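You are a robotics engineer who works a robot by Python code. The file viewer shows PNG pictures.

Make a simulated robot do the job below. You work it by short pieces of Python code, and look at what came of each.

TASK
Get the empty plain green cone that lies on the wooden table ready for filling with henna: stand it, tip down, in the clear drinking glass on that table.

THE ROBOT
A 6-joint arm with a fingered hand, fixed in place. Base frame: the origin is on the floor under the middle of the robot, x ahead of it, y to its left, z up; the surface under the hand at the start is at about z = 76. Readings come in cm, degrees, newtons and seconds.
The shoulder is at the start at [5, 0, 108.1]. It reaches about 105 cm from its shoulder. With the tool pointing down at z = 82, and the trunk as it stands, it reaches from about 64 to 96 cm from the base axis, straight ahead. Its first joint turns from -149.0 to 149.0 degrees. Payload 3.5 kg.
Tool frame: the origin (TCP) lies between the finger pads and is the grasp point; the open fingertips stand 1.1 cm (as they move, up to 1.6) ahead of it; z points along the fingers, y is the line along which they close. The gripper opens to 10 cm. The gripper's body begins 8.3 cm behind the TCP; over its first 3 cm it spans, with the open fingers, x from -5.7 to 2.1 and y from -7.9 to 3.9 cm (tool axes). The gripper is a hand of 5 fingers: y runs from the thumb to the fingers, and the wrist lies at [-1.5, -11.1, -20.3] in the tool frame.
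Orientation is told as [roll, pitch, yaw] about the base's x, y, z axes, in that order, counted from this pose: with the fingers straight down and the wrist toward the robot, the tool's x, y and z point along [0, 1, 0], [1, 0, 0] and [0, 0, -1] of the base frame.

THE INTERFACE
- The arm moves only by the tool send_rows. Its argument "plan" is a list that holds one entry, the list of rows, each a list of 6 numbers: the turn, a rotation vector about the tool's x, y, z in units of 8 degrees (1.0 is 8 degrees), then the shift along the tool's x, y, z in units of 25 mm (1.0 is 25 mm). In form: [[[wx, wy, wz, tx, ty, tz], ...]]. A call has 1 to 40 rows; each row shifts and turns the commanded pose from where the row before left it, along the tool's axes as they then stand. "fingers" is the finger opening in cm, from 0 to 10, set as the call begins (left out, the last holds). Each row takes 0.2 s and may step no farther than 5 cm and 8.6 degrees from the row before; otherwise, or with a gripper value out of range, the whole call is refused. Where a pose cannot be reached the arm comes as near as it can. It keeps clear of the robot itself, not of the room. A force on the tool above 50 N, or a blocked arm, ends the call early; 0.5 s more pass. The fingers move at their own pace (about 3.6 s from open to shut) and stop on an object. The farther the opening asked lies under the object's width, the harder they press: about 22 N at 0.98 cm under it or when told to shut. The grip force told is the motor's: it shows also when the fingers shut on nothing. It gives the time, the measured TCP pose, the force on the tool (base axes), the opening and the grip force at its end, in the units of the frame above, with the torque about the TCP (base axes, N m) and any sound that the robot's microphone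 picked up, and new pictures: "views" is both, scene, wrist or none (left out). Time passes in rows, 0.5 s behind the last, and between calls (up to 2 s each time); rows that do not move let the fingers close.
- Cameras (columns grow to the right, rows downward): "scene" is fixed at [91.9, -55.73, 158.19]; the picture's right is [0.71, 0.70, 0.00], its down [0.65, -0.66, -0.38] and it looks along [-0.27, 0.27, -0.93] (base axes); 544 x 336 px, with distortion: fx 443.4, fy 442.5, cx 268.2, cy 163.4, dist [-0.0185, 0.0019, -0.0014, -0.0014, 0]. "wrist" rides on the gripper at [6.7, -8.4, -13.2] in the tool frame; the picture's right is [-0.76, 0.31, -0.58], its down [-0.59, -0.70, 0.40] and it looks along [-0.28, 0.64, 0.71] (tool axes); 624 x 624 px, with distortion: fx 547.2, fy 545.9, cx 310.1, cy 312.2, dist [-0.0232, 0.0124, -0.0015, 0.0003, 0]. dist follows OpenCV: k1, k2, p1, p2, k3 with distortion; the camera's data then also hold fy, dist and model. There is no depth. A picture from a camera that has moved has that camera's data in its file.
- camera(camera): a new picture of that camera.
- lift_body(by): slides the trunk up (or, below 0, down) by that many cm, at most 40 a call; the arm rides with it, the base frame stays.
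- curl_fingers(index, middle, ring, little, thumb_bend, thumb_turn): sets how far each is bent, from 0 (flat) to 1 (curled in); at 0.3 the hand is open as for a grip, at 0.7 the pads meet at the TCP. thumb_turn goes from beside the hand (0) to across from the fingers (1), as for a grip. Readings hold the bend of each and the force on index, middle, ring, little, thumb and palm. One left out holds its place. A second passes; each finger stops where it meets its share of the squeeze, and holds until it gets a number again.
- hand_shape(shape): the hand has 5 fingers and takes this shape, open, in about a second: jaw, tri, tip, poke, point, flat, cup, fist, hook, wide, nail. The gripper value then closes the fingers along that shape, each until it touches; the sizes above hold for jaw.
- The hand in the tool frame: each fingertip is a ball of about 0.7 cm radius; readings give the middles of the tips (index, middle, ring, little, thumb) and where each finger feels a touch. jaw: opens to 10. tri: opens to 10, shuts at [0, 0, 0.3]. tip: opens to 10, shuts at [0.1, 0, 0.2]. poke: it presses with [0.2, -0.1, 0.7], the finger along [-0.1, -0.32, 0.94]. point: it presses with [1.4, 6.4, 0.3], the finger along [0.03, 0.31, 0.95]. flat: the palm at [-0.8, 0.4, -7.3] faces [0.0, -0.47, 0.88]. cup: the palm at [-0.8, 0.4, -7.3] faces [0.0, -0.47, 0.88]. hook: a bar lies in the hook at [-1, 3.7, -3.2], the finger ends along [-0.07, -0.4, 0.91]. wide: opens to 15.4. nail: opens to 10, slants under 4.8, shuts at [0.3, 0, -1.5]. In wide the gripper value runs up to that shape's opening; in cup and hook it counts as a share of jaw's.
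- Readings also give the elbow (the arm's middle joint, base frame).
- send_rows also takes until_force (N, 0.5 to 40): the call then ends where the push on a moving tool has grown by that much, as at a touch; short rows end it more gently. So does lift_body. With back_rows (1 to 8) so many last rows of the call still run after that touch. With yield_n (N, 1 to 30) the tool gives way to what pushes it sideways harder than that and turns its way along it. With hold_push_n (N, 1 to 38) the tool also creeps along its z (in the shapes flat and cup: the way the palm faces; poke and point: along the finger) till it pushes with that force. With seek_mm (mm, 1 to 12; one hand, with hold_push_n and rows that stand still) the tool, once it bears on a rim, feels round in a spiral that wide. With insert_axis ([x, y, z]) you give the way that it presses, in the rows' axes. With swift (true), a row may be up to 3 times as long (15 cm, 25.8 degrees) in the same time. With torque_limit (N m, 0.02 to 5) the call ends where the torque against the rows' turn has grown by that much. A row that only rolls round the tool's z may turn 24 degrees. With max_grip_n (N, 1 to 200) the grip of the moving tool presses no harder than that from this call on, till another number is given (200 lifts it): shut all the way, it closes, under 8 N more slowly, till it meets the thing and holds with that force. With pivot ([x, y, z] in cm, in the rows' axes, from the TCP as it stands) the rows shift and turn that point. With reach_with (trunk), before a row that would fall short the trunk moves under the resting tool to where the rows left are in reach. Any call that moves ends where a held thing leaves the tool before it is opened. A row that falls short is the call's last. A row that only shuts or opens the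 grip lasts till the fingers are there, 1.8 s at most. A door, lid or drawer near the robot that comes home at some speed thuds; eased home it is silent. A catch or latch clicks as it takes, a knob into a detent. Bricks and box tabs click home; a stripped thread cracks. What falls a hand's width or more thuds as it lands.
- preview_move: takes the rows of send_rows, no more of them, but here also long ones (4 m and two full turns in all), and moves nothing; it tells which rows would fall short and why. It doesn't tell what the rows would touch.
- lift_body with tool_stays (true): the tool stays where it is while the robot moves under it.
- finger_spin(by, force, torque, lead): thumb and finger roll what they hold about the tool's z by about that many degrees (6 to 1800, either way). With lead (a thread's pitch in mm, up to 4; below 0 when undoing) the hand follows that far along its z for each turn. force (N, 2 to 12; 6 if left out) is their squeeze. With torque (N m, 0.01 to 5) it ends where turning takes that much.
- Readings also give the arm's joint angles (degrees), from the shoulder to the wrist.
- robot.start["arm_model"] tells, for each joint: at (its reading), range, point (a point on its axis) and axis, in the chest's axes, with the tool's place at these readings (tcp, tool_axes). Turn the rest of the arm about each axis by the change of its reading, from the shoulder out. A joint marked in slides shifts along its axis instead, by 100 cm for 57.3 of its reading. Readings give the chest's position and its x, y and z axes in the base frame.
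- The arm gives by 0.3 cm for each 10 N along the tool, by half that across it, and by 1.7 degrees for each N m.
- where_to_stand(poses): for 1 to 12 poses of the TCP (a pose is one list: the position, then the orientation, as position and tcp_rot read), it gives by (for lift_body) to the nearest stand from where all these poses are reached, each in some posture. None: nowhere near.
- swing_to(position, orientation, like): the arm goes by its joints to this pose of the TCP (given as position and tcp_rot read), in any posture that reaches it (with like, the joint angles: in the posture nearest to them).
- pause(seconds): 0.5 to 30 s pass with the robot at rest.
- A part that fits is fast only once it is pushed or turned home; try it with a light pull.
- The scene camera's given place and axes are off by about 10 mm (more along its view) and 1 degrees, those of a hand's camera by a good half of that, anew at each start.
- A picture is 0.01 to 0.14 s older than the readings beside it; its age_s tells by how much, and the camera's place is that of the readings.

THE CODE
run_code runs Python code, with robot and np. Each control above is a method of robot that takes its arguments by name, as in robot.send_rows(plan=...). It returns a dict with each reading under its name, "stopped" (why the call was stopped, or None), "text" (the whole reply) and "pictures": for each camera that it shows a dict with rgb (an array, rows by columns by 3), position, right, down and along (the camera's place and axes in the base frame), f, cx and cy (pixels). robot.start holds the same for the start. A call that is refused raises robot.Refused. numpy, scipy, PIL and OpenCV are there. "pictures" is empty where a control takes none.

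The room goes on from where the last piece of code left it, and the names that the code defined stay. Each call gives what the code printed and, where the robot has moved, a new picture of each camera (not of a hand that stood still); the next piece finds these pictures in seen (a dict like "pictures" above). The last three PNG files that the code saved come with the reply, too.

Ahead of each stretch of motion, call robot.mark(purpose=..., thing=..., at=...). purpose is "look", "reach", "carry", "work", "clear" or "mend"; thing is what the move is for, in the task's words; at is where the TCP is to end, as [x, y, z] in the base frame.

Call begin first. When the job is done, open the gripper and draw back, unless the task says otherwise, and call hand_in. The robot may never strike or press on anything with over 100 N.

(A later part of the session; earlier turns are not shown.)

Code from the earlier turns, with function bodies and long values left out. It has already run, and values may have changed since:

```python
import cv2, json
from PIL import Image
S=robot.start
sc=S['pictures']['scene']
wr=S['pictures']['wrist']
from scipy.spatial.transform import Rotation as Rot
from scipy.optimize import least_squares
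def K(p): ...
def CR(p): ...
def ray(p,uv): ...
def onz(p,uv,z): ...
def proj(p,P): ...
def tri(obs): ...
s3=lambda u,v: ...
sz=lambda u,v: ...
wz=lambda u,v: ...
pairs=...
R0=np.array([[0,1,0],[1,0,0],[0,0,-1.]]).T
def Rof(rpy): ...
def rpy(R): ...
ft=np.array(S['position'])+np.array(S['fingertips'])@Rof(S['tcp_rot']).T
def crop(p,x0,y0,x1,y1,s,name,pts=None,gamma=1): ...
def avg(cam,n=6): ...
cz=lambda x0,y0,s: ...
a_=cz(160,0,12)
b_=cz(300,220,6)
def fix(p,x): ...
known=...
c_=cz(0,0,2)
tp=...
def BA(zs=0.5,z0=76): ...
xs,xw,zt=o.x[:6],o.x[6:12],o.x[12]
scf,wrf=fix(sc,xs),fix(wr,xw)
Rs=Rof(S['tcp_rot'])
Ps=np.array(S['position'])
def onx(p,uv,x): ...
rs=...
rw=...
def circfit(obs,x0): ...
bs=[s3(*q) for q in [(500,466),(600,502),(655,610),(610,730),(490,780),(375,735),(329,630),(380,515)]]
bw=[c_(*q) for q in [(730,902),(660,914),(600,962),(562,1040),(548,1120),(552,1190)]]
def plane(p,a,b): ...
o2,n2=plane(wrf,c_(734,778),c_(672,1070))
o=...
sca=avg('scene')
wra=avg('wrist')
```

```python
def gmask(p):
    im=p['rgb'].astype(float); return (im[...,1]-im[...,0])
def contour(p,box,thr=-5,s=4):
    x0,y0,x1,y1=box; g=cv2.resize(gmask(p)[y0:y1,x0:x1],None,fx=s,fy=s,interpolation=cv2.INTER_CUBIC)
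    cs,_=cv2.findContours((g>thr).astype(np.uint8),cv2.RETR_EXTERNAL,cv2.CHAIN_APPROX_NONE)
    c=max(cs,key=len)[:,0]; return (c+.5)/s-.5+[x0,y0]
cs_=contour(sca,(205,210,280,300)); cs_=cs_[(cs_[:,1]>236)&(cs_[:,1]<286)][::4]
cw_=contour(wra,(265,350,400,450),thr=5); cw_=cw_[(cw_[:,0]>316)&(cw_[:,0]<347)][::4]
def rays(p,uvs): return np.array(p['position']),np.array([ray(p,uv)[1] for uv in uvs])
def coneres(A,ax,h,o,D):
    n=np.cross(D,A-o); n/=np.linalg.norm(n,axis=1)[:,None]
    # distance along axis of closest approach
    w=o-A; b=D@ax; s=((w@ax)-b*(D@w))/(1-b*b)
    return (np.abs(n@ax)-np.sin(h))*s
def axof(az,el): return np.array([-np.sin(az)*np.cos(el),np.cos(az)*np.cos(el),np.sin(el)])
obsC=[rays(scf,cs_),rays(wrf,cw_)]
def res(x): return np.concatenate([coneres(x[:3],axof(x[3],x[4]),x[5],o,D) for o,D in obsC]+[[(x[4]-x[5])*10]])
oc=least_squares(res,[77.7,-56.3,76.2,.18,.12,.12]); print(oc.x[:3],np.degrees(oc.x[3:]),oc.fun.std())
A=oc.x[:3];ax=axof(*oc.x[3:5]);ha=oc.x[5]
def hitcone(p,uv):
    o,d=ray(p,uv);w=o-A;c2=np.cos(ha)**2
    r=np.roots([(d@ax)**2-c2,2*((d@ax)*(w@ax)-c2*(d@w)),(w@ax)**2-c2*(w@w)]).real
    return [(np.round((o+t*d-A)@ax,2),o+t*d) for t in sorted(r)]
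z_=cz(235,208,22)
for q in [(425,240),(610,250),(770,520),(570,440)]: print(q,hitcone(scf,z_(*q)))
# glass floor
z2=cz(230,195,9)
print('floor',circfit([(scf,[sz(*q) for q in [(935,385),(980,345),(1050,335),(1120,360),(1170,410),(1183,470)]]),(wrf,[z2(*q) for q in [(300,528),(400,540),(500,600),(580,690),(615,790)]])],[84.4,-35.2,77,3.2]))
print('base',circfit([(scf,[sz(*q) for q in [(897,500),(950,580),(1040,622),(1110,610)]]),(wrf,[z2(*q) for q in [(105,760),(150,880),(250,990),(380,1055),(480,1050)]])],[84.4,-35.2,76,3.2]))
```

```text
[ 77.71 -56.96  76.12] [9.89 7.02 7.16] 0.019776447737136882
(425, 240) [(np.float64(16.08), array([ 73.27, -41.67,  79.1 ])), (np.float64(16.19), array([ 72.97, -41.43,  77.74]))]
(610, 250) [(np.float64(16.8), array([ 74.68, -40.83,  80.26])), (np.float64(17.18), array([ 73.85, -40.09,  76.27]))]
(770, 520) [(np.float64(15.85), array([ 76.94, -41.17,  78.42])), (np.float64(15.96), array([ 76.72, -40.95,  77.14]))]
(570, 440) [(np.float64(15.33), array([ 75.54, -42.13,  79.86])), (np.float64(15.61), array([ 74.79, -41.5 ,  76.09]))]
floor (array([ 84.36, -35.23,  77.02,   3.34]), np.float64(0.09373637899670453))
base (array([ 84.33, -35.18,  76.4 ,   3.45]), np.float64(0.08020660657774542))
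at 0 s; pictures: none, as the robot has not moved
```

```python
G=np.array([84.42,-35.25]); Grim=85.25; Gfl=77.0; Gr=3.95
SP=[np.array([72.6,-44.27,86.75]),np.array([61.3,-49.3,80.9])]; B=np.array([61.1,-52.3]);Br=9.9;Bz=83.6
def seg(a,b,r1,r2,n=6): return [np.r_[np.array(a)*(1-t)+np.array(b)*t,r1*(1-t)+r2*t] for t in np.linspace(0,1,n)]
def hand(w):
    h=w/2+.7; k=(5.7-h)*0.42; H={}
    H['index']=seg([.6,h,.2],[.9,4.5-k,-3.7],.75,1.15)+seg([.9,4.5-k,-3.7],[1.1,2.7,-7.5],1.15,1.2)
    H['middle']=seg([-1.1,h,.55],[-.9,5.4-k,-3.5],.75,1.15)+seg([-.9,5.4-k,-3.5],[-.8,3,-7.4],1.15,1.2)
    H['ring']=seg([-2.8,h,.2],[-2.8,4.8-k,-3.7],.75,1.15)+seg([-2.8,4.8-k,-3.7],[-2.8,2.5,-7.3],1.15,1.2)
    H['little']=seg([-4.3,h,-1.4],[-4.5,3.7-k,-4.6],.75,1.15)+seg([-4.5,3.7-k,-4.6],[-4.7,1.5,-7.6],1.15,1.2)
    H['thumb']=seg([0,-h,.35],[.2,-4.9+k,-4.2],.85,1.3)+seg([.2,-4.9+k,-4.2],[.5,-2.8,-9.3],1.6,1.9)
    H['palm']=sum([seg([x,1.2,-8.5],[x,-5,-11.8],1.5,1.9) for x in(-4.2,-2.6,-1,.6)],[])
    H['wrist']=seg([-1.5,-6,-13.5],[-1.5,-11.1,-20.3],3.8,5)
    H['cam']=seg([6.7,-8.4,-13.2],[7.2,-9.7,-14.6],2,2,2)
    return {k:np.array(v) for k,v in H.items()}
def dseg(P,a,b):
    t=np.clip((P-a)@(b-a)/((b-a)@(b-a)),0,1); return np.linalg.norm(P-a-t[:,None]*(b-a),axis=1)
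def dcyl(P,c,r,z):
    a=np.linalg.norm(P[:,:2]-c,axis=1)-r;b=P[:,2]-z
    return np.where((a<0)&(b<0),np.maximum(a,b),np.hypot(np.maximum(a,0),np.maximum(b,0)))
def clear(poses,H):
    out={}
    for i,(p,R) in enumerate(poses):
        for n,s in H.items():
            P=p+s[:,:3]@R.T
            for k,d in dict(spat=dseg(P,*SP)-.6,glass=dcyl(P,G,Gr,Grim),bowl=dcyl(P,B,Br,Bz),table=P[:,2]-zt).items():
                m=(d-s[:,3]).min()
                if k not in out or m<out[k][0]: out[k]=(round(float(m),2),n,i)
    return out
def Rg(al,be,yaw=9.9): return Rot.from_euler('ZYX',[yaw,be,-al],degrees=True).as_matrix()@R0
for s in(12.5,13.2):
  for al in(30,35,40,45):
    for be in(0,6):
        p=A+ax*s+[0,0,.3]; print(s,al,be,clear([(p,Rg(al,be))],hand(6)))
AM=S['arm_model']; ch=np.array(S['chest position'])
def fk(q):
    R=np.array(AM['tool_axes']).T; p=np.array(AM['tcp'],float)
    for i in range(6,-1,-1):
        d=q[i]-AM['at'][i]; a=np.array(AM['axis'][i]); c=np.array(AM['point'][i])
        if AM['slides'][i]: p=p+a*d*100/57.3
        else:
            M=Rot.from_rotvec(a*np.radians(d)).as_matrix(); p=c+M@(p-c); R=M@R
    return p+ch,R
def ik(p,R,q0):
    def r(q):
        a,b=fk(q); return np.r_[a-p,Rot.from_matrix(b@R.T).as_rotvec()*30,(q-q0)*1e-4]
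    return least_squares(r,np.array(q0,float)).x
q0=np.array(S['joint angles'])
qg=ik(A+ax*13.2,Rg(38,4),q0); print(qg)
```

```text
12.5 30 0 {'spat': (0.14, 'palm', 0), 'glass': (3.11, 'index', 0), 'bowl': (2.04, 'thumb', 0), 'table': (0.52, 'index', 0)}
12.5 30 6 {'spat': (0.7, 'palm', 0), 'glass': (2.55, 'index', 0), 'bowl': (2.03, 'thumb', 0), 'table': (0.14, 'index', 0)}
12.5 35 0 {'spat': (0.32, 'palm', 0), 'glass': (2.93, 'index', 0), 'bowl': (2.03, 'thumb', 0), 'table': (0.49, 'index', 0)}
12.5 35 6 {'spat': (0.9, 'palm', 0), 'glass': (2.4, 'index', 0), 'bowl': (2.02, 'thumb', 0), 'table': (0.11, 'index', 0)}
12.5 40 0 {'spat': (0.74, 'palm', 0), 'glass': (2.78, 'index', 0), 'bowl': (2.02, 'thumb', 0), 'table': (0.46, 'index', 0)}
12.5 40 6 {'spat': (1.29, 'palm', 0), 'glass': (2.3, 'index', 0), 'bowl': (2.01, 'thumb', 0), 'table': (0.07, 'index', 0)}
12.5 45 0 {'spat': (1.3, 'palm', 0), 'glass': (2.66, 'index', 0), 'bowl': (2.01, 'thumb', 0), 'table': (0.43, 'index', 0)}
12.5 45 6 {'spat': (1.81, 'palm', 0), 'glass': (2.24, 'index', 0), 'bowl': (2.01, 'thumb', 0), 'table': (0.05, 'index', 0)}
13.2 30 0 {'spat': (0.39, 'palm', 0), 'glass': (2.83, 'index', 0), 'bowl': (2.32, 'thumb', 0), 'table': (0.61, 'index', 0)}
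13.2 30 6 {'spat': (1.0, 'palm', 0), 'glass': (2.29, 'index', 0), 'bowl': (2.31, 'thumb', 0), 'table': (0.23, 'index', 0)}
13.2 35 0 {'spat': (0.76, 'palm', 0), 'glass': (2.67, 'index', 0), 'bowl': (2.31, 'thumb', 0), 'table': (0.57, 'index', 0)}
13.2 35 6 {'spat': (1.35, 'palm', 0), 'glass': (2.19, 'index', 0), 'bowl': (2.3, 'thumb', 0), 'table': (0.19, 'index', 0)}
13.2 40 0 {'spat': (1.3, 'palm', 0), 'glass': (2.55, 'index', 0), 'bowl': (2.3, 'thumb', 0), 'table': (0.54, 'index', 0)}
13.2 40 6 {'spat': (1.85, 'palm', 0), 'glass': (2.13, 'index', 0), 'bowl': (2.29, 'thumb', 0), 'table': (0.16, 'index', 0)}
13.2 45 0 {'spat': (1.93, 'palm', 0), 'glass': (2.45, 'index', 0), 'bowl': (2.29, 'thumb', 0), 'table': (0.52, 'index', 0)}
13.2 45 6 {'spat': (2.44, 'palm', 0), 'glass': (2.03, 'middle', 0), 'bowl': (2.28, 'thumb', 0), 'table': (0.13, 'index', 0)}
[ 30.5   79.46  -0.    12.25  -1.53 -31.53 -53.79]
at 0 s; pictures: none, as the robot has not moved
```

```python
from scipy.spatial.transform import Slerp
from math import comb
def bez(P,t):
    n=len(P)-1; return sum(comb(n,i)*t**i*(1-t)**(n-i)*np.array(P[i],float) for i in range(n+1))
ss=lambda t:(lambda u:u*u*(3-2*u))(np.clip(t,0,1))
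def slerp(Ra,Rb,t): return Ra@Rot.from_rotvec(Rot.from_matrix(Ra.T@Rb).as_rotvec()*t).as_matrix()
def torows(p,R,poses):
    rows=[]
    for p2,R2 in poses:
        rows.append([float(v) for v in np.r_[np.degrees(Rot.from_matrix(R.T@R2).as_rotvec())/8,R.T@(p2-p)/2.5]]); p,R=p2,R2
    a=np.array(rows); print(len(rows),'rows; max deg',round(8*np.linalg.norm(a[:,:3],axis=1).max(),2),'max cm',round(2.5*np.linalg.norm(a[:,3:],axis=1).max(),2))
    return rows
def qs(poses,q):
    out=[]
    for p,R in poses: q=ik(p,R,q); out.append(q)
    return np.array(out)
RG=Rg(43,2); PG=A+ax*13.2+[0,0,.3]; PP=PG-RG[:,2]*8
N=16
poses=[(bez([Ps,Ps+[8,0,-3],PP-RG[:,2]*9-[1,0,0],PP],ss(t)),slerp(Rs,RG,ss(t/.85))) for t in np.arange(1,N+1)/N]
rows=torows(Ps,Rs,poses); print(PP,clear(poses,hand(6))); Q=qs(poses,q0); print(Q[::3])
print(robot.preview_move(plan=[rows])['text'])
dt=RG.T@(-ax); print('cone dir in tool',dt)
def align(a,b):
    v=np.cross(a,b); return Rot.from_rotvec(v/np.linalg.norm(v)*np.arctan2(np.linalg.norm(v),a@b)).as_matrix()
Ru=align(-ax,np.array([0,0,-1.]))@RG
for yw in(0,-20,-40,-60,-80,-100):
    R=Rot.from_euler('z',yw,degrees=True).as_matrix()@Ru
    ps=[(PP+(np.r_[G,100]-PP)*t,slerp(RG,R,t)) for t in np.linspace(0,1,12)]+[(np.r_[G,90],R)]
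    q=qs(ps,Q[-1]); print(yw,round(np.degrees(Rot.from_matrix(RG.T@R).magnitude())),q[-2],q[-1],np.abs(q[:,5]).min().round(),clear(ps[-1:],hand(6)))
```

```text
16 rows; max deg 4.86 max cm 3.37
[ 74.72 -38.65  83.88] {'spat': (4.31, 'thumb', 15), 'glass': (0.98, 'middle', 15), 'bowl': (5.49, 'thumb', 15), 'table': (6.25, 'index', 15)}
[[ 40.37 110.05   0.     2.76  23.02 -80.65 -38.6 ]
 [ 35.69 107.55   0.     3.09  16.63 -73.05 -40.83]
 [ 29.18 100.31  -0.     4.22   6.05 -58.33 -43.43]
 [ 25.25  90.91   0.     6.32  -5.18 -42.51 -43.94]
 [ 25.06  84.55   0.     8.35 -11.94 -32.76 -43.58]
 [ 26.02  82.87   0.     9.22 -11.28 -30.8  -44.74]]
every row is in reach
fingertips at the last pose, as now bent (base frame): [[80.0, -37.4, 83.4], [80.5, -38.8, 84.2], [80.7, -39.8, 85.7], [80.4, -39.5, 88.3], [69.0, -39.9, 84.0]]
cone dir in tool [-0.64  0.    0.77]
0 83 [ 35.7   94.25   0.    23.11  52.06 -91.16 -30.97] [ 35.7   87.76   0.    23.01  52.14 -87.17 -36.09] 31.0 {'spat': (9.9, 'thumb', 0), 'glass': (2.04, 'ring', 0), 'bowl': (15.21, 'wrist', 0), 'table': (11.08, 'ring', 0)}
-20 85 [ 35.67  94.57  -0.    19.54  49.02 -75.89 -17.99] [ 35.68  87.58   0.    19.43  50.59 -71.37 -23.55] 31.0 {'spat': (8.55, 'palm', 0), 'glass': (2.04, 'ring', 0), 'bowl': (13.37, 'palm', 0), 'table': (11.08, 'ring', 0)}
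-40 91 [ 34.03  94.92  -0.    16.22  40.96 -60.77  -1.35] [ 34.03  87.4   -0.    16.1   44.15 -55.22  -7.35] 31.0 {'spat': (7.51, 'palm', 0), 'glass': (2.04, 'ring', 0), 'bowl': (12.7, 'palm', 0), 'table': (11.08, 'ring', 0)}
-60 99 [ 30.68  95.23  -0.    13.64  24.55 -48.22  22.89] [ 30.68  87.24  -0.    13.51  28.16 -41.04  17.84] 31.0 {'spat': (7.36, 'little', 0), 'glass': (2.04, 'ring', 0), 'bowl': (12.97, 'palm', 0), 'table': (11.08, 'ring', 0)}
-80 110 [ 25.96  95.41   0.    12.28  -1.82 -43.36  56.83] [ 25.97  87.14   0.    12.15  -2.18 -35.09  57.28] 31.0 {'spat': (6.88, 'little', 0), 'glass': (2.04, 'ring', 0), 'bowl': (12.66, 'little', 0), 'table': (11.08, 'ring', 0)}
-100 122 [ 20.8   95.39   0.    12.45 -27.64 -49.94  90.36] [ 20.8   87.15   0.    12.32 -31.53 -42.77  95.98] 31.0 {'spat': (7.24, 'little', 0), 'glass': (2.04, 'ring', 0), 'bowl': (12.86, 'little', 0), 'table': (11.08, 'ring', 0)}
at 0 s; pictures: scene, wrist
```

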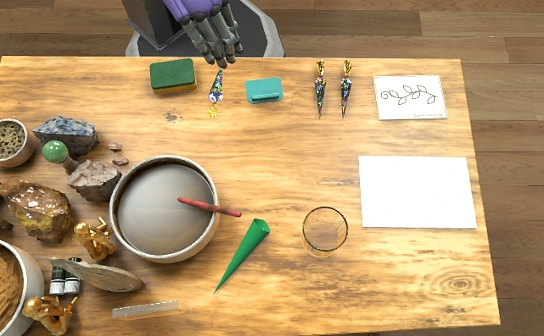

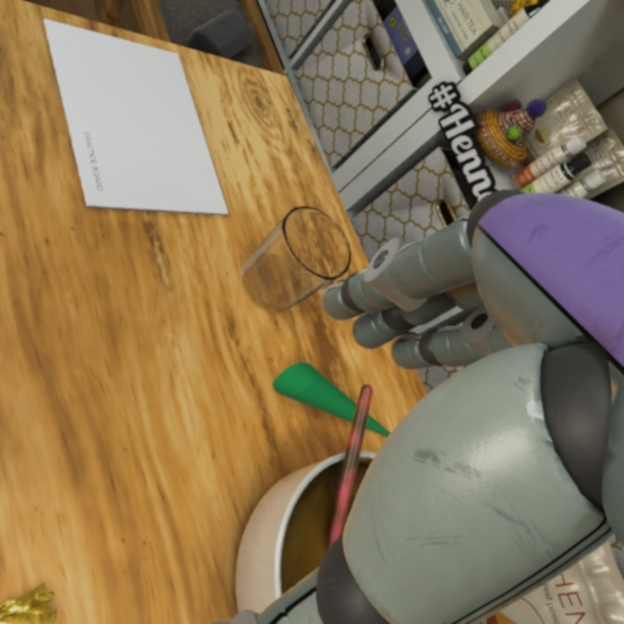

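```python
PP=PG-RG[:,2]*8-RG[:,1]*1.5
poses=[(bez([Ps,Ps+[8,0,-3],PP-RG[:,2]*8-RG[:,1]*2.5,PP],ss(t)),slerp(Rs,RG,ss(t/.85))) for t in np.arange(1,N+1)/N]
rows=torows(Ps,Rs,poses); c1=clear(poses,hand(6)); print(PP,c1)
print(clear([(PP+(PG-PP)*t,RG) for t in np.linspace(0,1,12)],hand(6)))
assert min(v[0] for v in c1.values())>2
def show(r): print(r['text'])
def pose(r): return np.array(r['position']),Rof(r['tcp_rot'])
robot.mark(purpose='reach',thing='empty plain green cone',at=[round(float(v),1) for v in PG])
r1=robot.send_rows(plan=[rows],fingers=6); show(r1)
```

```text
16 rows; max deg 4.86 max cm 3.23
[ 73.25 -38.9   83.93] {'spat': (4.33, 'thumb', 15), 'glass': (2.31, 'middle', 15), 'bowl': (4.41, 'thumb', 15), 'table': (6.3, 'index', 15)}
{'spat': (1.83, 'palm', 11), 'glass': (1.67, 'middle', 3), 'bowl': (2.28, 'thumb', 11), 'table': (0.4, 'index', 11)}
t: 4.2
position: [73.26, -39.04, 83.99]
tcp_rot: [-43.2, 2.1, 9.6]
contact_force: [-0.1, 0.0, -0.5]
moment: [-0.04, 0.02, 0.02]
gripper_width: 6.14
grasp_force: 0.1
shape: jaw
bend: [0.45, 0.46, 0.46, 0.46, 0.46, 1.0]
finger forces: [0.0, 0.0, 0.1, 0.0, 0.1, 0.1]
fingertips: [[0.56, 3.68, 0.47], [-1.1, 3.63, 0.4], [-2.68, 3.79, -0.02], [-4.31, 3.81, -1.37], [-0.03, -3.84, 0.29]]
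joint angles: [26.9, 82.9, 0.0, 8.5, -10.7, -30.7, -45.7]
elbow: [51.86, -23.83, 101.64]
joints allow a turn about the tool's z of: [10.0, -140.0]
trunk travel left (down, up): [-57.6, 13.4]
chest position: [0.06, -0.02, 108.02]
chest axes: [[1.0, 0.0, -0.0008], [0.0, 1.0, 0.0001], [0.0008, -0.0001, 1.0]]
at 4 s; pictures: scene, wrist
```

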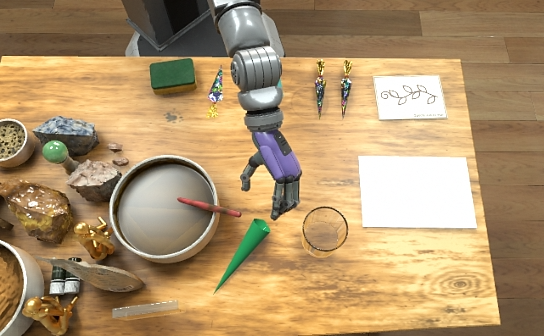

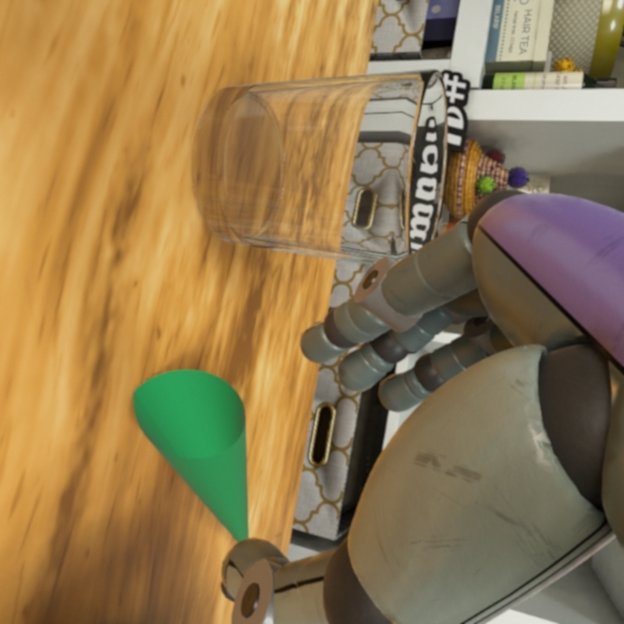

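```python
sc1,wr1=avg('scene',4),avg('wrist',4); P1,R1=pose(r1); ft1=P1+np.array(r1['fingertips'])@R1.T
def circ(c,r,n=np.array([0,0,1.]),k=40):
    e1=np.cross(n,[1,.01,0]);e1/=np.linalg.norm(e1);e2=np.cross(n,e1)
    return np.array([np.array(c)+r*(np.cos(t)*e1+np.sin(t)*e2) for t in np.linspace(0,2*np.pi,k,endpoint=False)])
def model(): return np.vstack([circ(np.r_[G,Grim],3.86),circ(np.r_[G,Gfl],3.3),circ(np.r_[G,zt],3.45),circ(A+ax*15.7,15.7*np.tan(ha),ax),[A+ax*.5],SP])
M=np.vstack([model(),ft1])
crop(sc1,200,120,360,300,7,'a.png',proj(fix(sc1,xs),M),.8); crop(wr1,0,0,624,624,2,'b.png',proj(fix(wr1,xw),M))
```

```text
at 4 s; pictures: a.png, b.png
```

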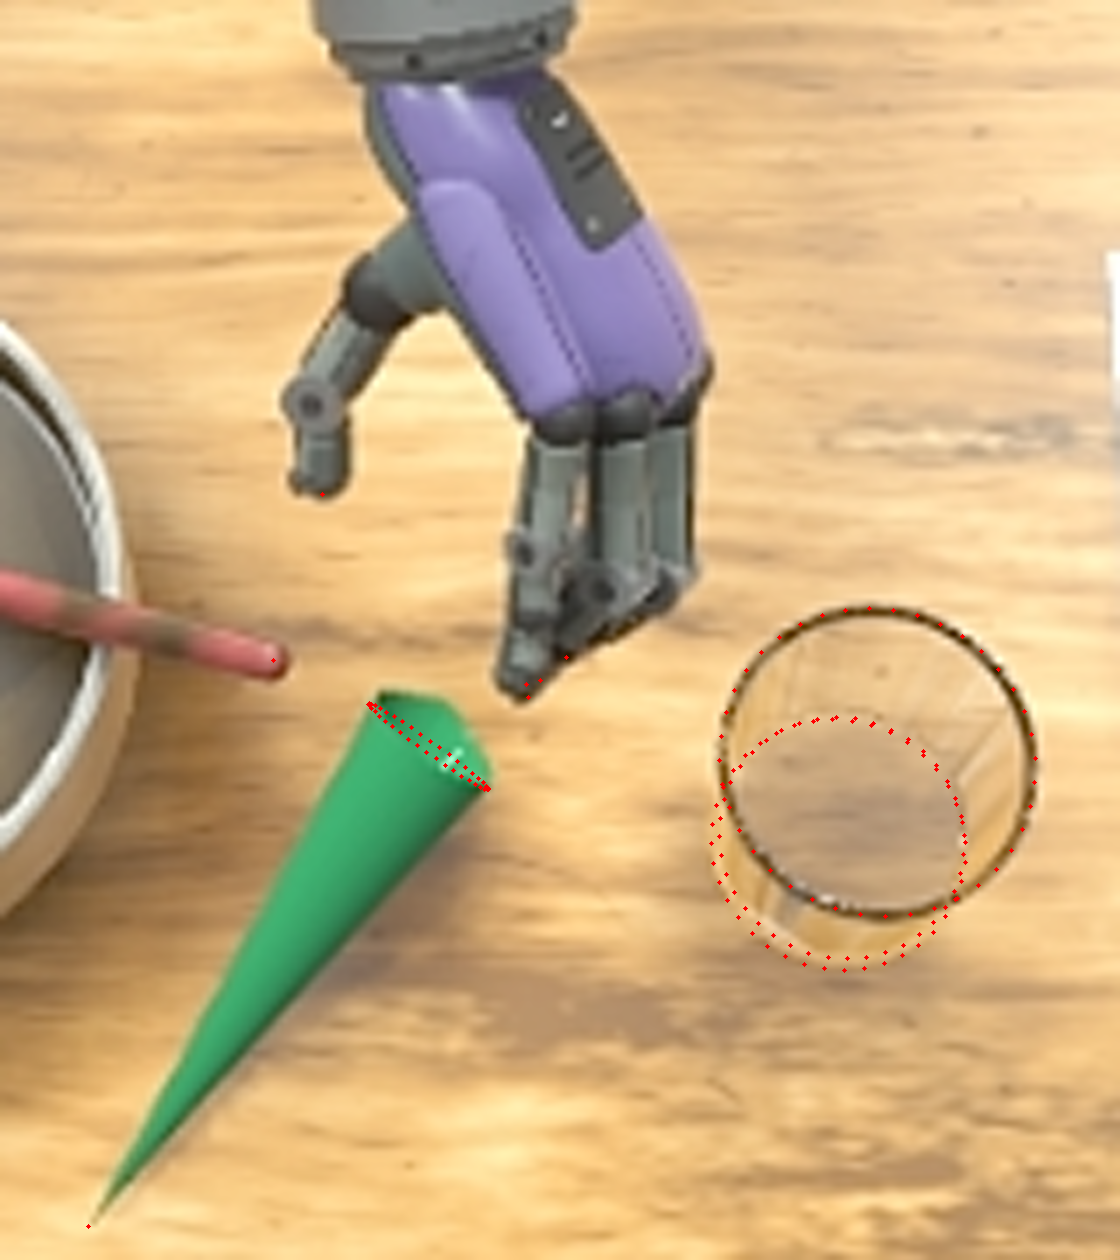

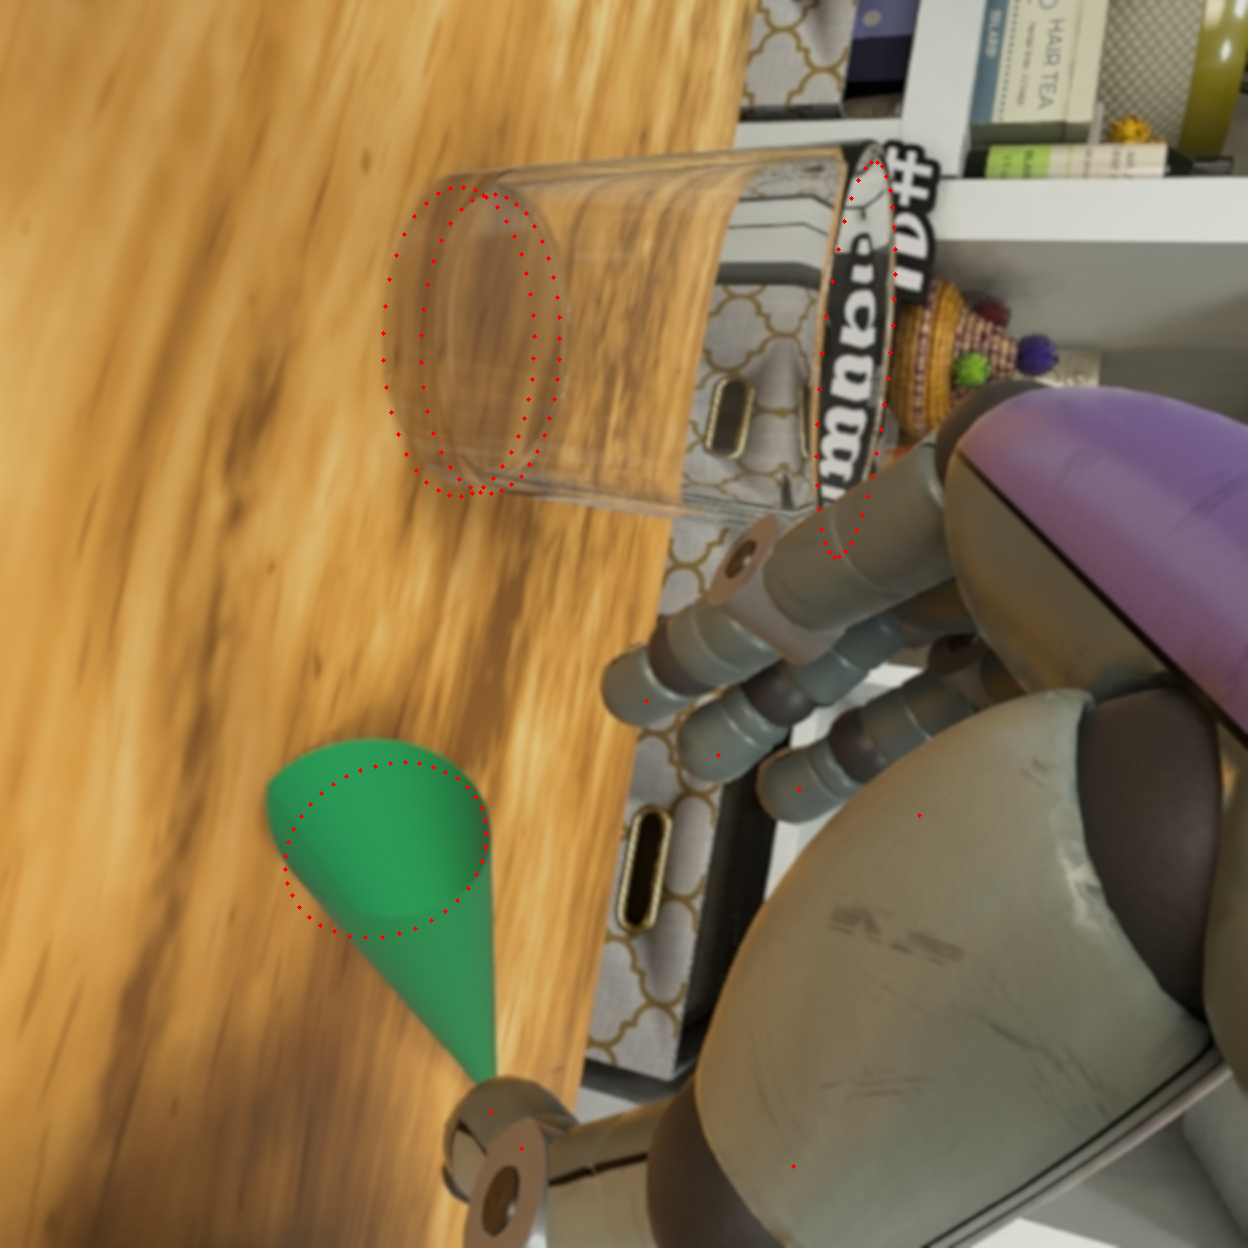

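```python
e_=cz(200,120,7)
known+=[('s',sc1,ft1[4],e_(322,468),.8),('s',sc1,ft1[3],e_(524,667),.8),('w',wr1,ft1[0],c_(640,688),2.5),('w',wr1,ft1[1],c_(716,747),2.5),('w',wr1,ft1[2],c_(793,787),2.5),('w',wr1,ft1[4],c_(510,1140),4)]
c1_=contour(wr1,(120,360,260,550),thr=5); c1_=c1_[(c1_[:,1]>440)&(c1_[:,1]<530)][::25]
cs2,cw2=cs_[::4],cw_[::3]
rw1=[c_(*q) for q in [(872,147),(842,180),(827,270),(819,400),(818,480),(893,230),(893,330),(885,420)]]
bw1=[c_(*q) for q in [(387,330),(395,250),(420,197),(395,420),(425,475)]]
bw0=[z2(*q) for q in [(105,760),(150,880),(250,990),(380,1055),(480,1050)]]; bs0=[sz(*q) for q in [(897,500),(950,580),(1040,622),(1110,610)]]
def pdist(poly,pts):
    a=poly;b=np.roll(poly,-1,0);out=[]
    for q in np.array(pts):
        t=np.clip(((q-a)*(b-a)).sum(1)/((b-a)**2).sum(1),0,1);e=q-a-t[:,None]*(b-a);d=np.linalg.norm(e,axis=1);i=d.argmin()
        out.append(d[i]*np.sign((b-a)[i,0]*e[i,1]-(b-a)[i,1]*e[i,0]))
    return np.array(out)
y_=cz(262,350,9)
free=[[('s',sc,sz(392,274)),('w',wr,y_(945,358))],[('s',sc,z_(612,252)),('w',wr,y_(97,300)),('w',wr1,c_(268,790))]]
def res(x):
    r=list(x[:6]/[.8,.8,1.3,.8,.8,.8])+list(x[6:12]/[.45,.45,.6,.45,.45,.45])+[(x[12]-76)/.5]
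    s0=fix(sc,x[:6]);w0=fix(wr,x[6:12]);w1=fix(wr1,x[6:12])
    F=lambda k,p:s0 if k=='s' else (w0 if p is wr else w1)
    for k,p,P,uv,s in known: r+=list((proj(F(k,p),P)[0]-uv)/s)
    for i,(ob,h) in enumerate(tp):
        for k,p,uv in ob: r+=list((proj(F(k,p),[x[13+2*i],x[14+2*i],x[12]+h])[0]-uv)/(0.6 if k=='s' else 1.0))
    c=x[25:31];g=x[31:36]
    for p,L in[(s0,cs2),(w0,cw2),(w1,c1_)]: r+=list(coneres(c[:3],axof(c[3],c[4]),c[5],*rays(p,L))/.1)
    r+=[(c[4]-c[5])/.005,(c[2]-x[12])/.07]
    for p,L,s in[(s0,rs,.7),(w0,rw,1.2),(w1,rw1,2)]: r+=list(pdist(proj(p,circ(g[:3],g[3],k=120)),L)/s)
    for p,L,s in[(s0,bs0,1.2),(w0,bw0,2),(w1,bw1,3)]: r+=list(pdist(proj(p,circ([g[0],g[1],x[12]+.05],g[4],k=120)),L)/s)
    for i,ob in enumerate(free):
        for k,p,uv in ob: r+=list((proj(F(k,p),x[36+3*i:39+3*i])[0]-uv)/(1 if k=='s' else 2))
    return np.array(r)
o2=least_squares(res,np.r_[o_.x if 0 else np.r_[xs,xw,zt,np.concatenate([onz(scf,ob[0][2],zt)[:2] for ob,h in tp])],oc.x,G,Grim,3.86,3.4,SP[0],73.85,-40.1,76.3],loss='soft_l1',f_scale=2.5,x_scale='jac')
x=o2.x; sd=np.sqrt(np.diag(np.linalg.inv(o2.jac.T@o2.jac)))
print(x[:13],sd[:13],o2.fun.std()); print('cone',x[25:28],np.degrees(x[28:31]),sd[25:28]); print('glass',x[31:36],sd[31:36]); print(x[36:])
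xs,xw,zt=x[:6],x[6:12],x[12];A=x[25:28];ax=axof(*x[28:30]);ha=x[30];G=x[31:33];Grim=x[33];Gfl=zt+.85
dS=x[36:39]-SP[0];SP=[SP[0]+dS,SP[1]+dS];B=B+dS[:2]
M=np.vstack([model(),ft1])
crop(sc1,200,120,360,300,7,'a.png',proj(fix(sc1,xs),M),.8); crop(wr1,0,0,624,624,2,'b.png',proj(fix(wr1,xw),M))
```

```text
[-0.12 -1.52 -1.9   0.02 -0.29 -0.99  0.01 -0.5   0.37  0.71  0.01 -0.27
 75.97] [0.45 0.44 0.28 0.34 0.35 0.18 0.05 0.05 0.12 0.09 0.11 0.21 0.09] 0.5339845843319461
cone [ 78.43 -57.49  75.97] [10.39  6.85  6.92] [0.13 0.33 0.09]
glass [ 84.94 -35.19  85.13   3.91   3.51] [0.1  0.08 0.05 0.03 0.08]
[ 72.88 -44.48  86.39  74.5  -40.25  76.19]
at 4 s; pictures: a.png, b.png
```

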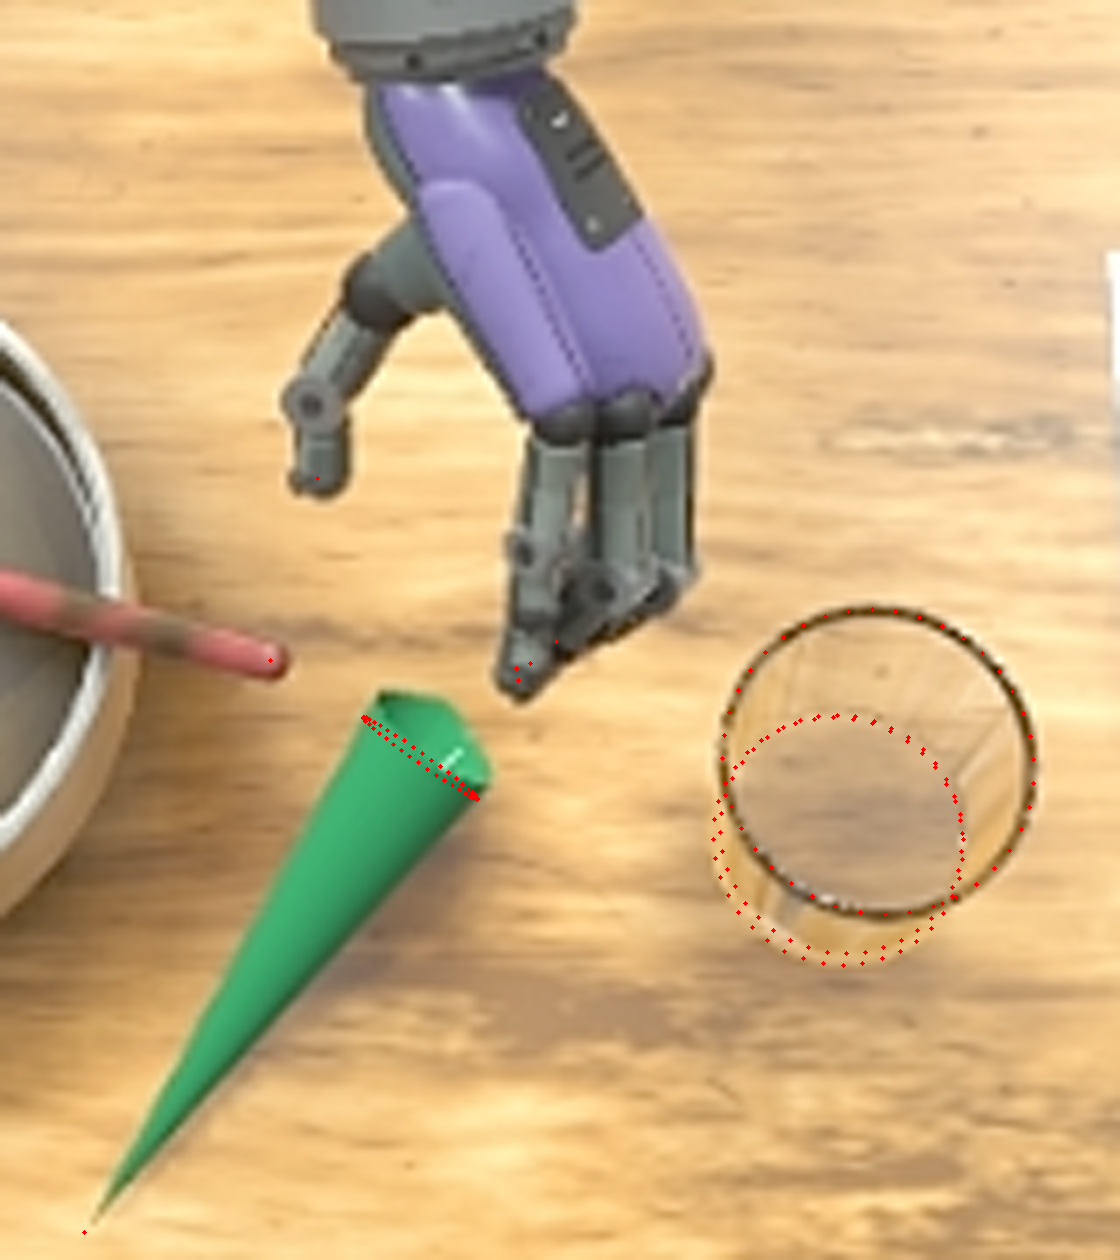

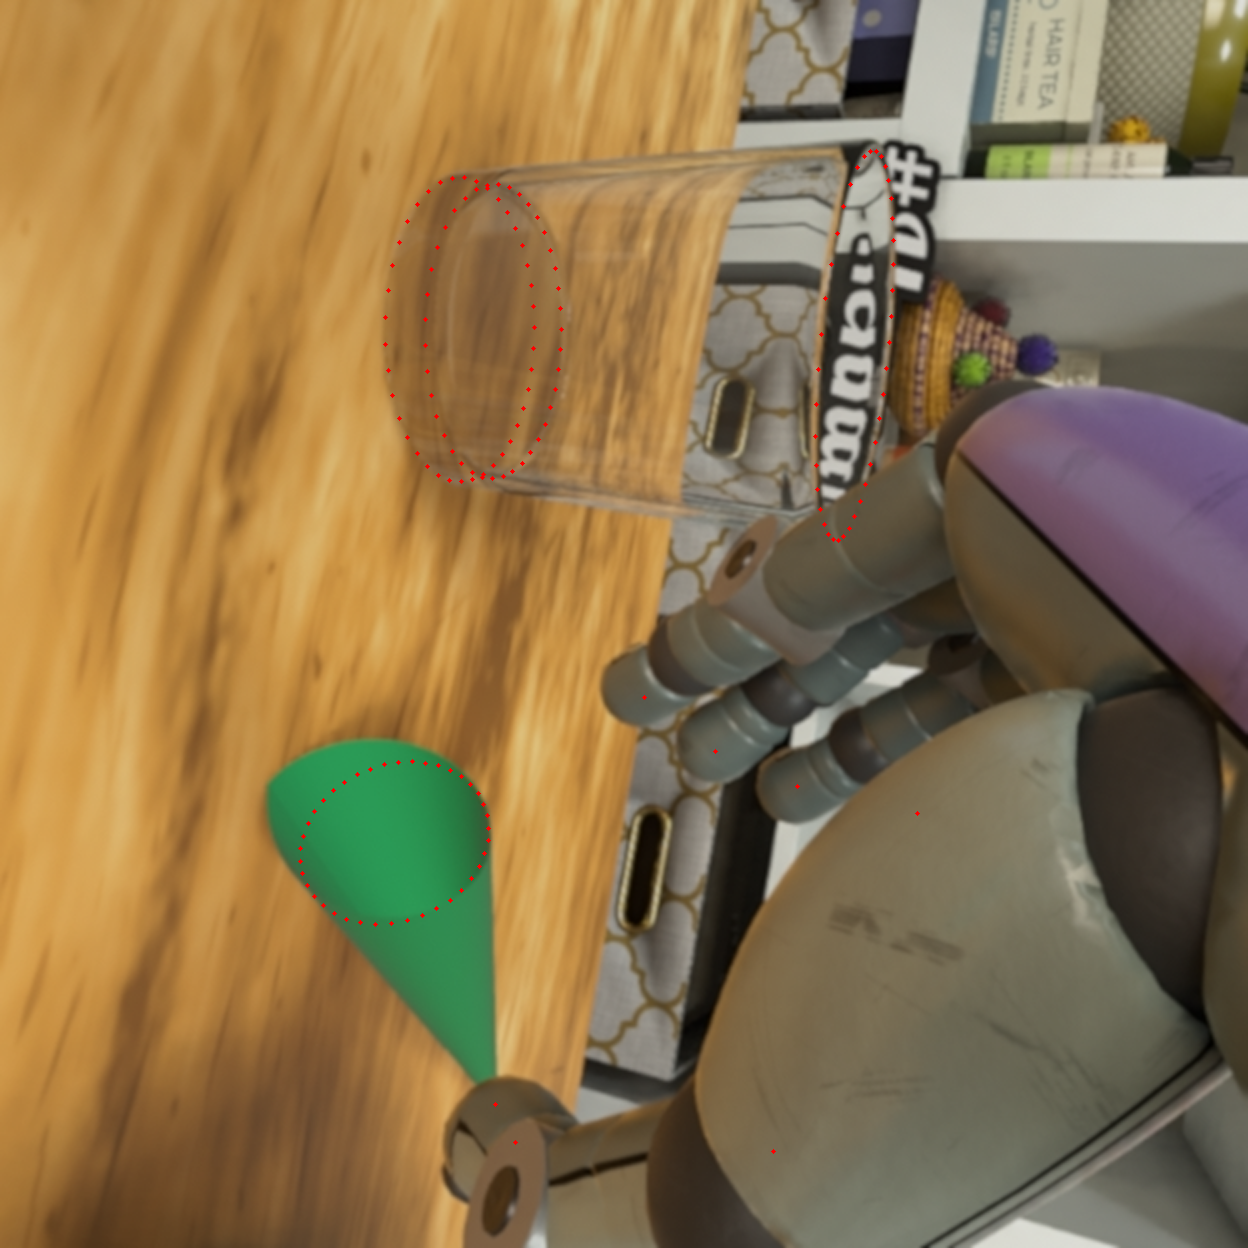

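```python
RG=Rg(43,1,10.3); PG=A+ax*13.6+[0,0,.22]
N=9
poses=[(bez([P1,P1+RG[:,2]*3+RG[:,1]*1.0,PG-RG[:,2]*3,PG],ss(t)),slerp(R1,RG,ss(t))) for t in np.arange(1,N+1)/N]
rows=torows(P1,R1,poses); c1=clear(poses,hand(6)); print(PG,c1)
assert c1['spat'][0]>1.5 and c1['glass'][0]>1.3
robot.mark(purpose='reach',thing='empty plain green cone',at=[round(float(v),1) for v in PG])
r2=robot.send_rows(plan=[rows],fingers=5.2); show(r2)
```

```text
9 rows; max deg 0.22 max cm 1.36
[ 76.   -44.21  77.81] {'spat': (1.9, 'palm', 8), 'glass': (1.75, 'middle', 3), 'bowl': (2.52, 'thumb', 8), 'table': (0.48, 'index', 8)}
t: 6.5
position: [75.97, -44.18, 77.68]
tcp_rot: [-42.9, 1.2, 10.4]
contact_force: [0.0, 1.0, 0.2]
moment: [-0.04, 0.0, 0.0]
gripper_width: 5.21
grasp_force: 0.1
shape: jaw
bend: [0.49, 0.49, 0.49, 0.5, 0.49, 1.0]
finger forces: [0.0, 0.0, 0.0, 0.0, 0.0, 0.1]
fingertips: [[0.64, 3.26, 0.39], [-1.12, 3.32, 0.33], [-2.69, 3.38, 0.08], [-4.22, 3.57, -1.27], [-0.04, -3.38, 0.28]]
joint angles: [30.1, 78.1, 0.0, 11.7, -3.8, -24.9, -53.4]
elbow: [54.24, -28.65, 96.1]
joints allow a turn about the tool's z of: [10.0, -90.0]
trunk travel left (down, up): [-57.6, 13.4]
chest position: [0.07, -0.03, 108.02]
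chest axes: [[1.0, 0.0, -0.0008], [0.0, 1.0, 0.0002], [0.0008, -0.0002, 1.0]]
at 7 s; pictures: scene, wrist
```

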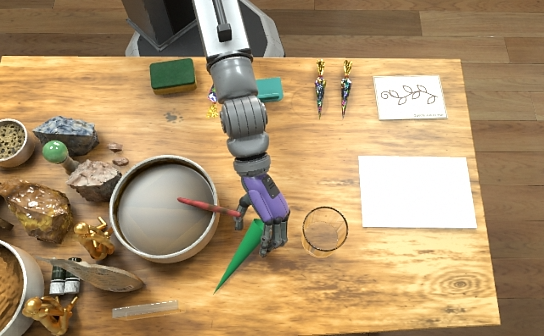

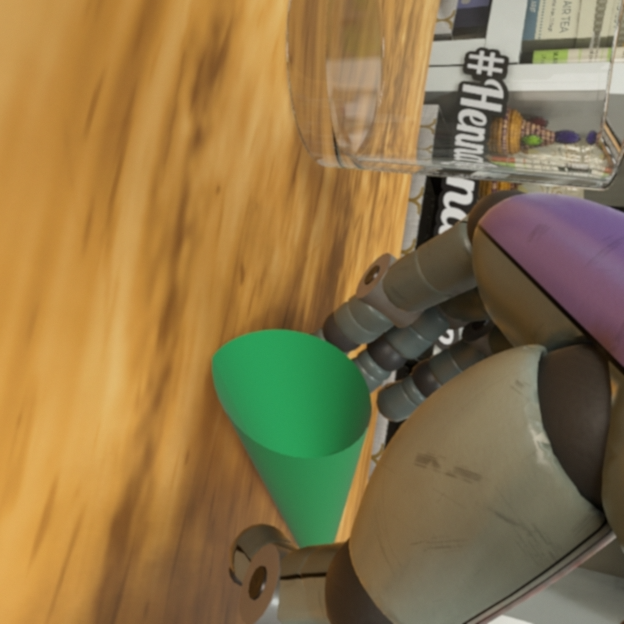

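```python
sc2,wr2=seen['scene'],seen['wrist']; P2,R2=pose(r2); ft2=P2+np.array(r2['fingertips'])@R2.T
M=np.vstack([model(),ft2])
crop(sc2,200,140,360,300,7,'a.png',proj(fix(sc2,xs),M),.8); crop(wr2,0,0,624,624,2,'b.png',proj(fix(wr2,xw),M))
for f in ft2:
    s=(f-A)@ax; print(round(s,2),f-A-s*ax,round(np.linalg.norm(f-A-s*ax)-s*np.tan(ha)-.7,2))
```

```text
13.75 [ 3.16  0.67 -0.72] 0.93
12.66 [3.27 0.52 0.65] 1.14
11.84 [3.38 0.38 2.  ] 1.81
11.88 [3.66 0.18 4.02] 3.29
13.41 [-3.35 -0.61  0.  ] 1.07
at 7 s; pictures: a.png, b.png
```

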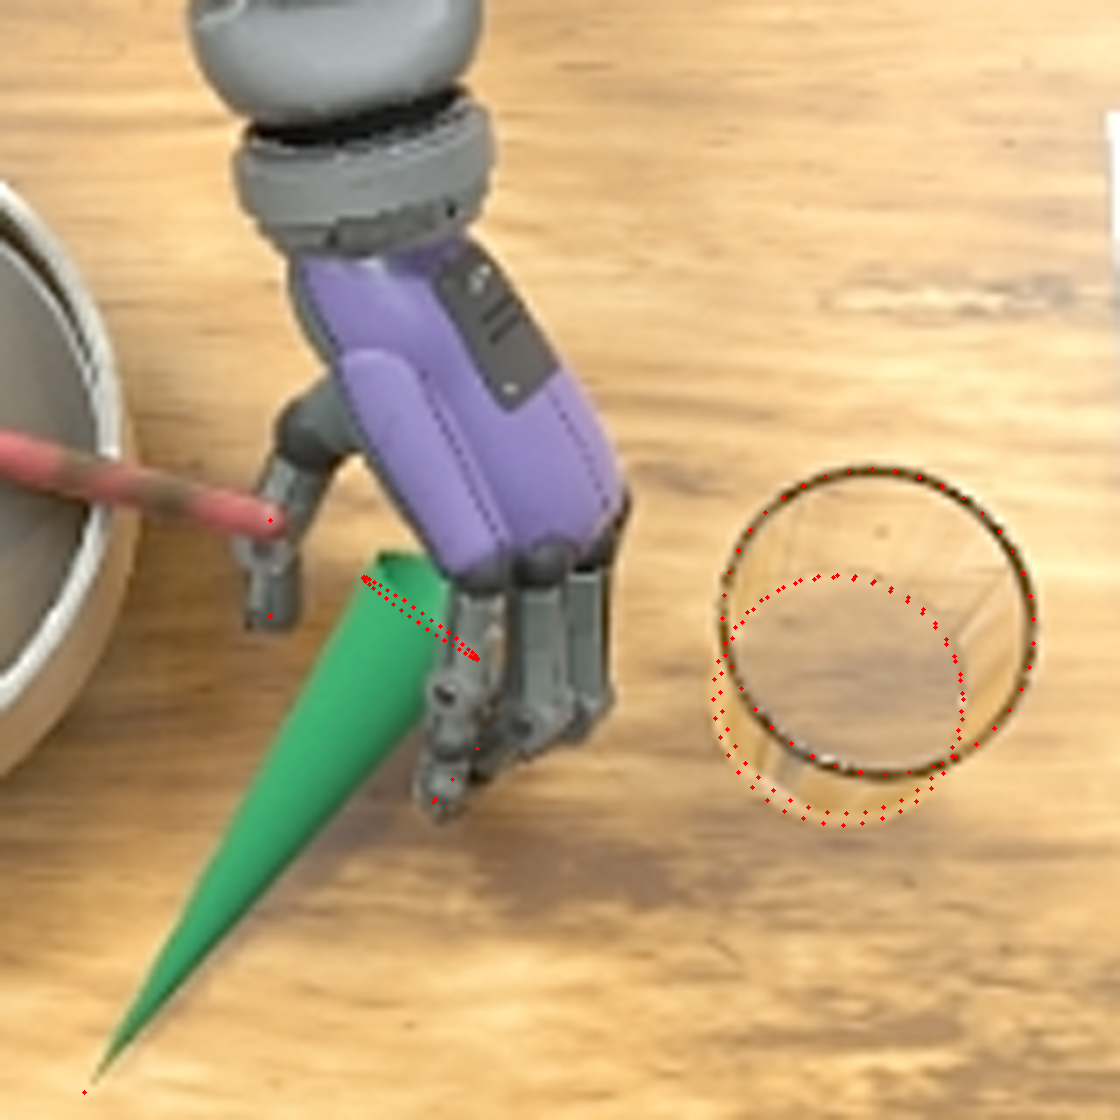

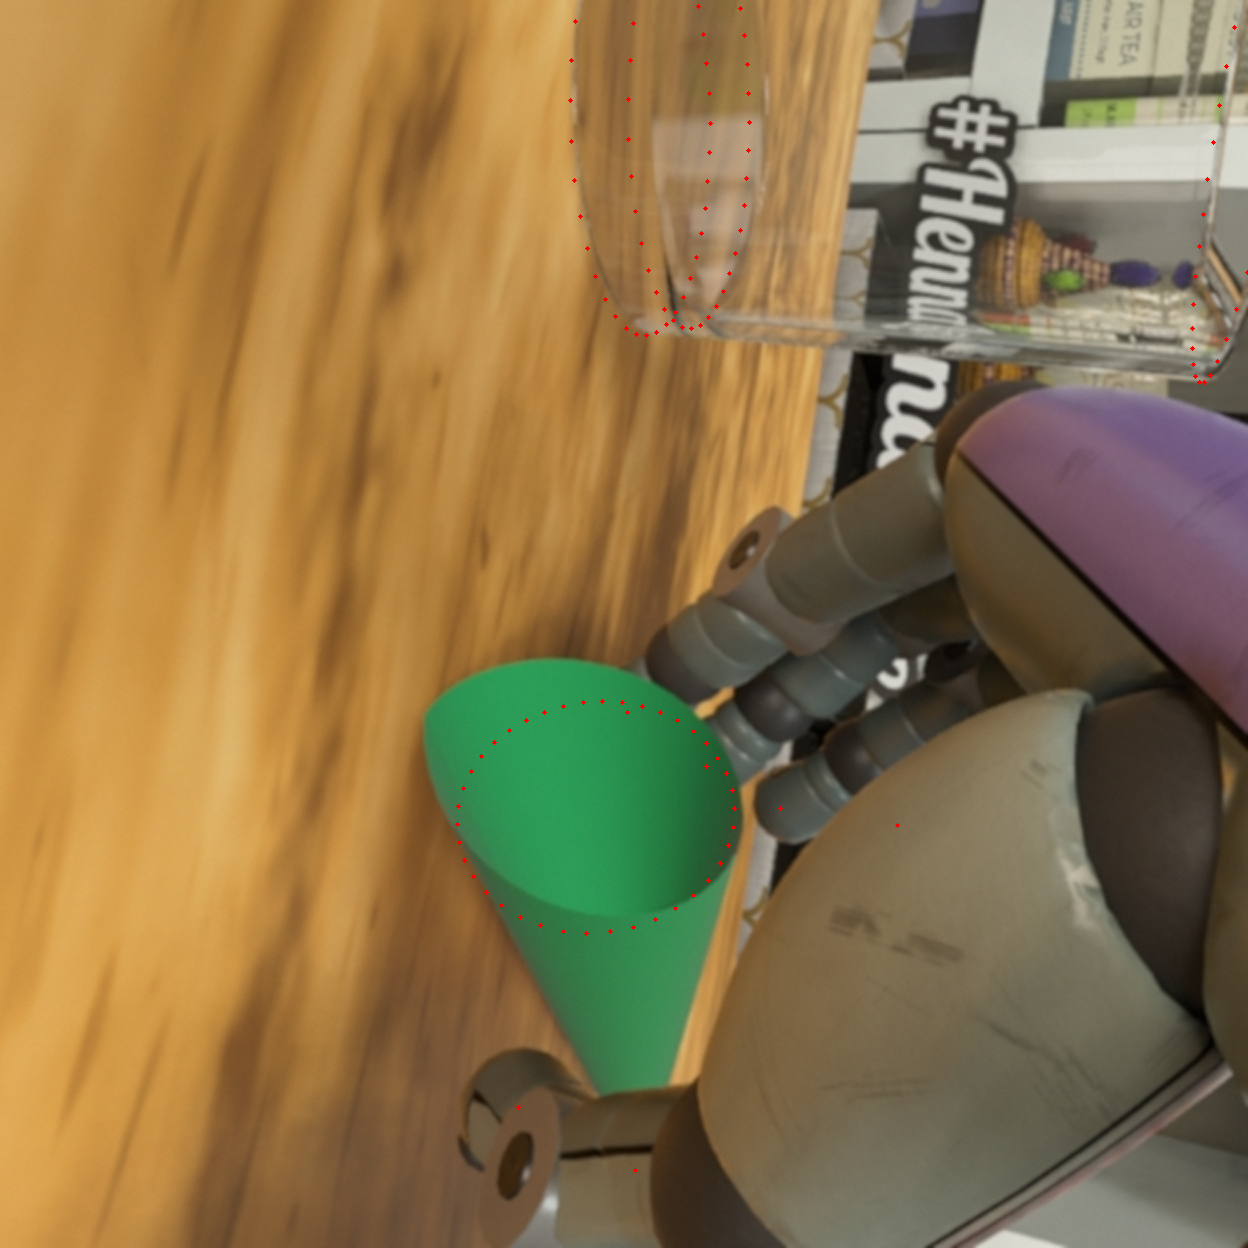

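```python
r3=robot.send_rows(plan=[[[0]*6]*2],fingers=2.2,max_grip_n=4); show(r3)
```

```text
t: 8.1
position: [75.97, -44.17, 77.69]
tcp_rot: [-42.9, 1.2, 10.4]
contact_force: [-0.1, -0.1, 0.3]
mean force: [0.06, 0.21, 0.18]
moment: [-0.03, -0.04, 0.02]
gripper_width: 2.91
grasp_force: 4.0
shape: jaw
bend: [0.6, 0.6, 0.65, 0.65, 0.56, 1.0]
finger forces: [2.7, 1.4, 0.0, 0.0, 3.9, 0.0]
fingertips: [[0.56, 2.03, 0.43], [-1.19, 1.84, 0.39], [-2.68, 1.31, 0.13], [-4.33, 1.42, -1.07], [-0.02, -2.63, 0.3]]
touch: [[0.63, 1.59, -0.17], [-1.02, 1.4, 0.44], -, -, [-0.05, -2.05, 0.26]]
joint angles: [30.1, 78.1, 0.0, 11.7, -3.9, -24.9, -53.3]
elbow: [54.24, -28.65, 96.1]
joints allow a turn about the tool's z of: [10.0, -90.0]
trunk travel left (down, up): [-57.6, 13.4]
chest position: [0.07, -0.03, 108.02]
chest axes: [[1.0, 0.0, -0.0008], [0.0, 1.0, 0.0002], [0.0008, -0.0002, 1.0]]
at 8 s; pictures: scene, wrist
```

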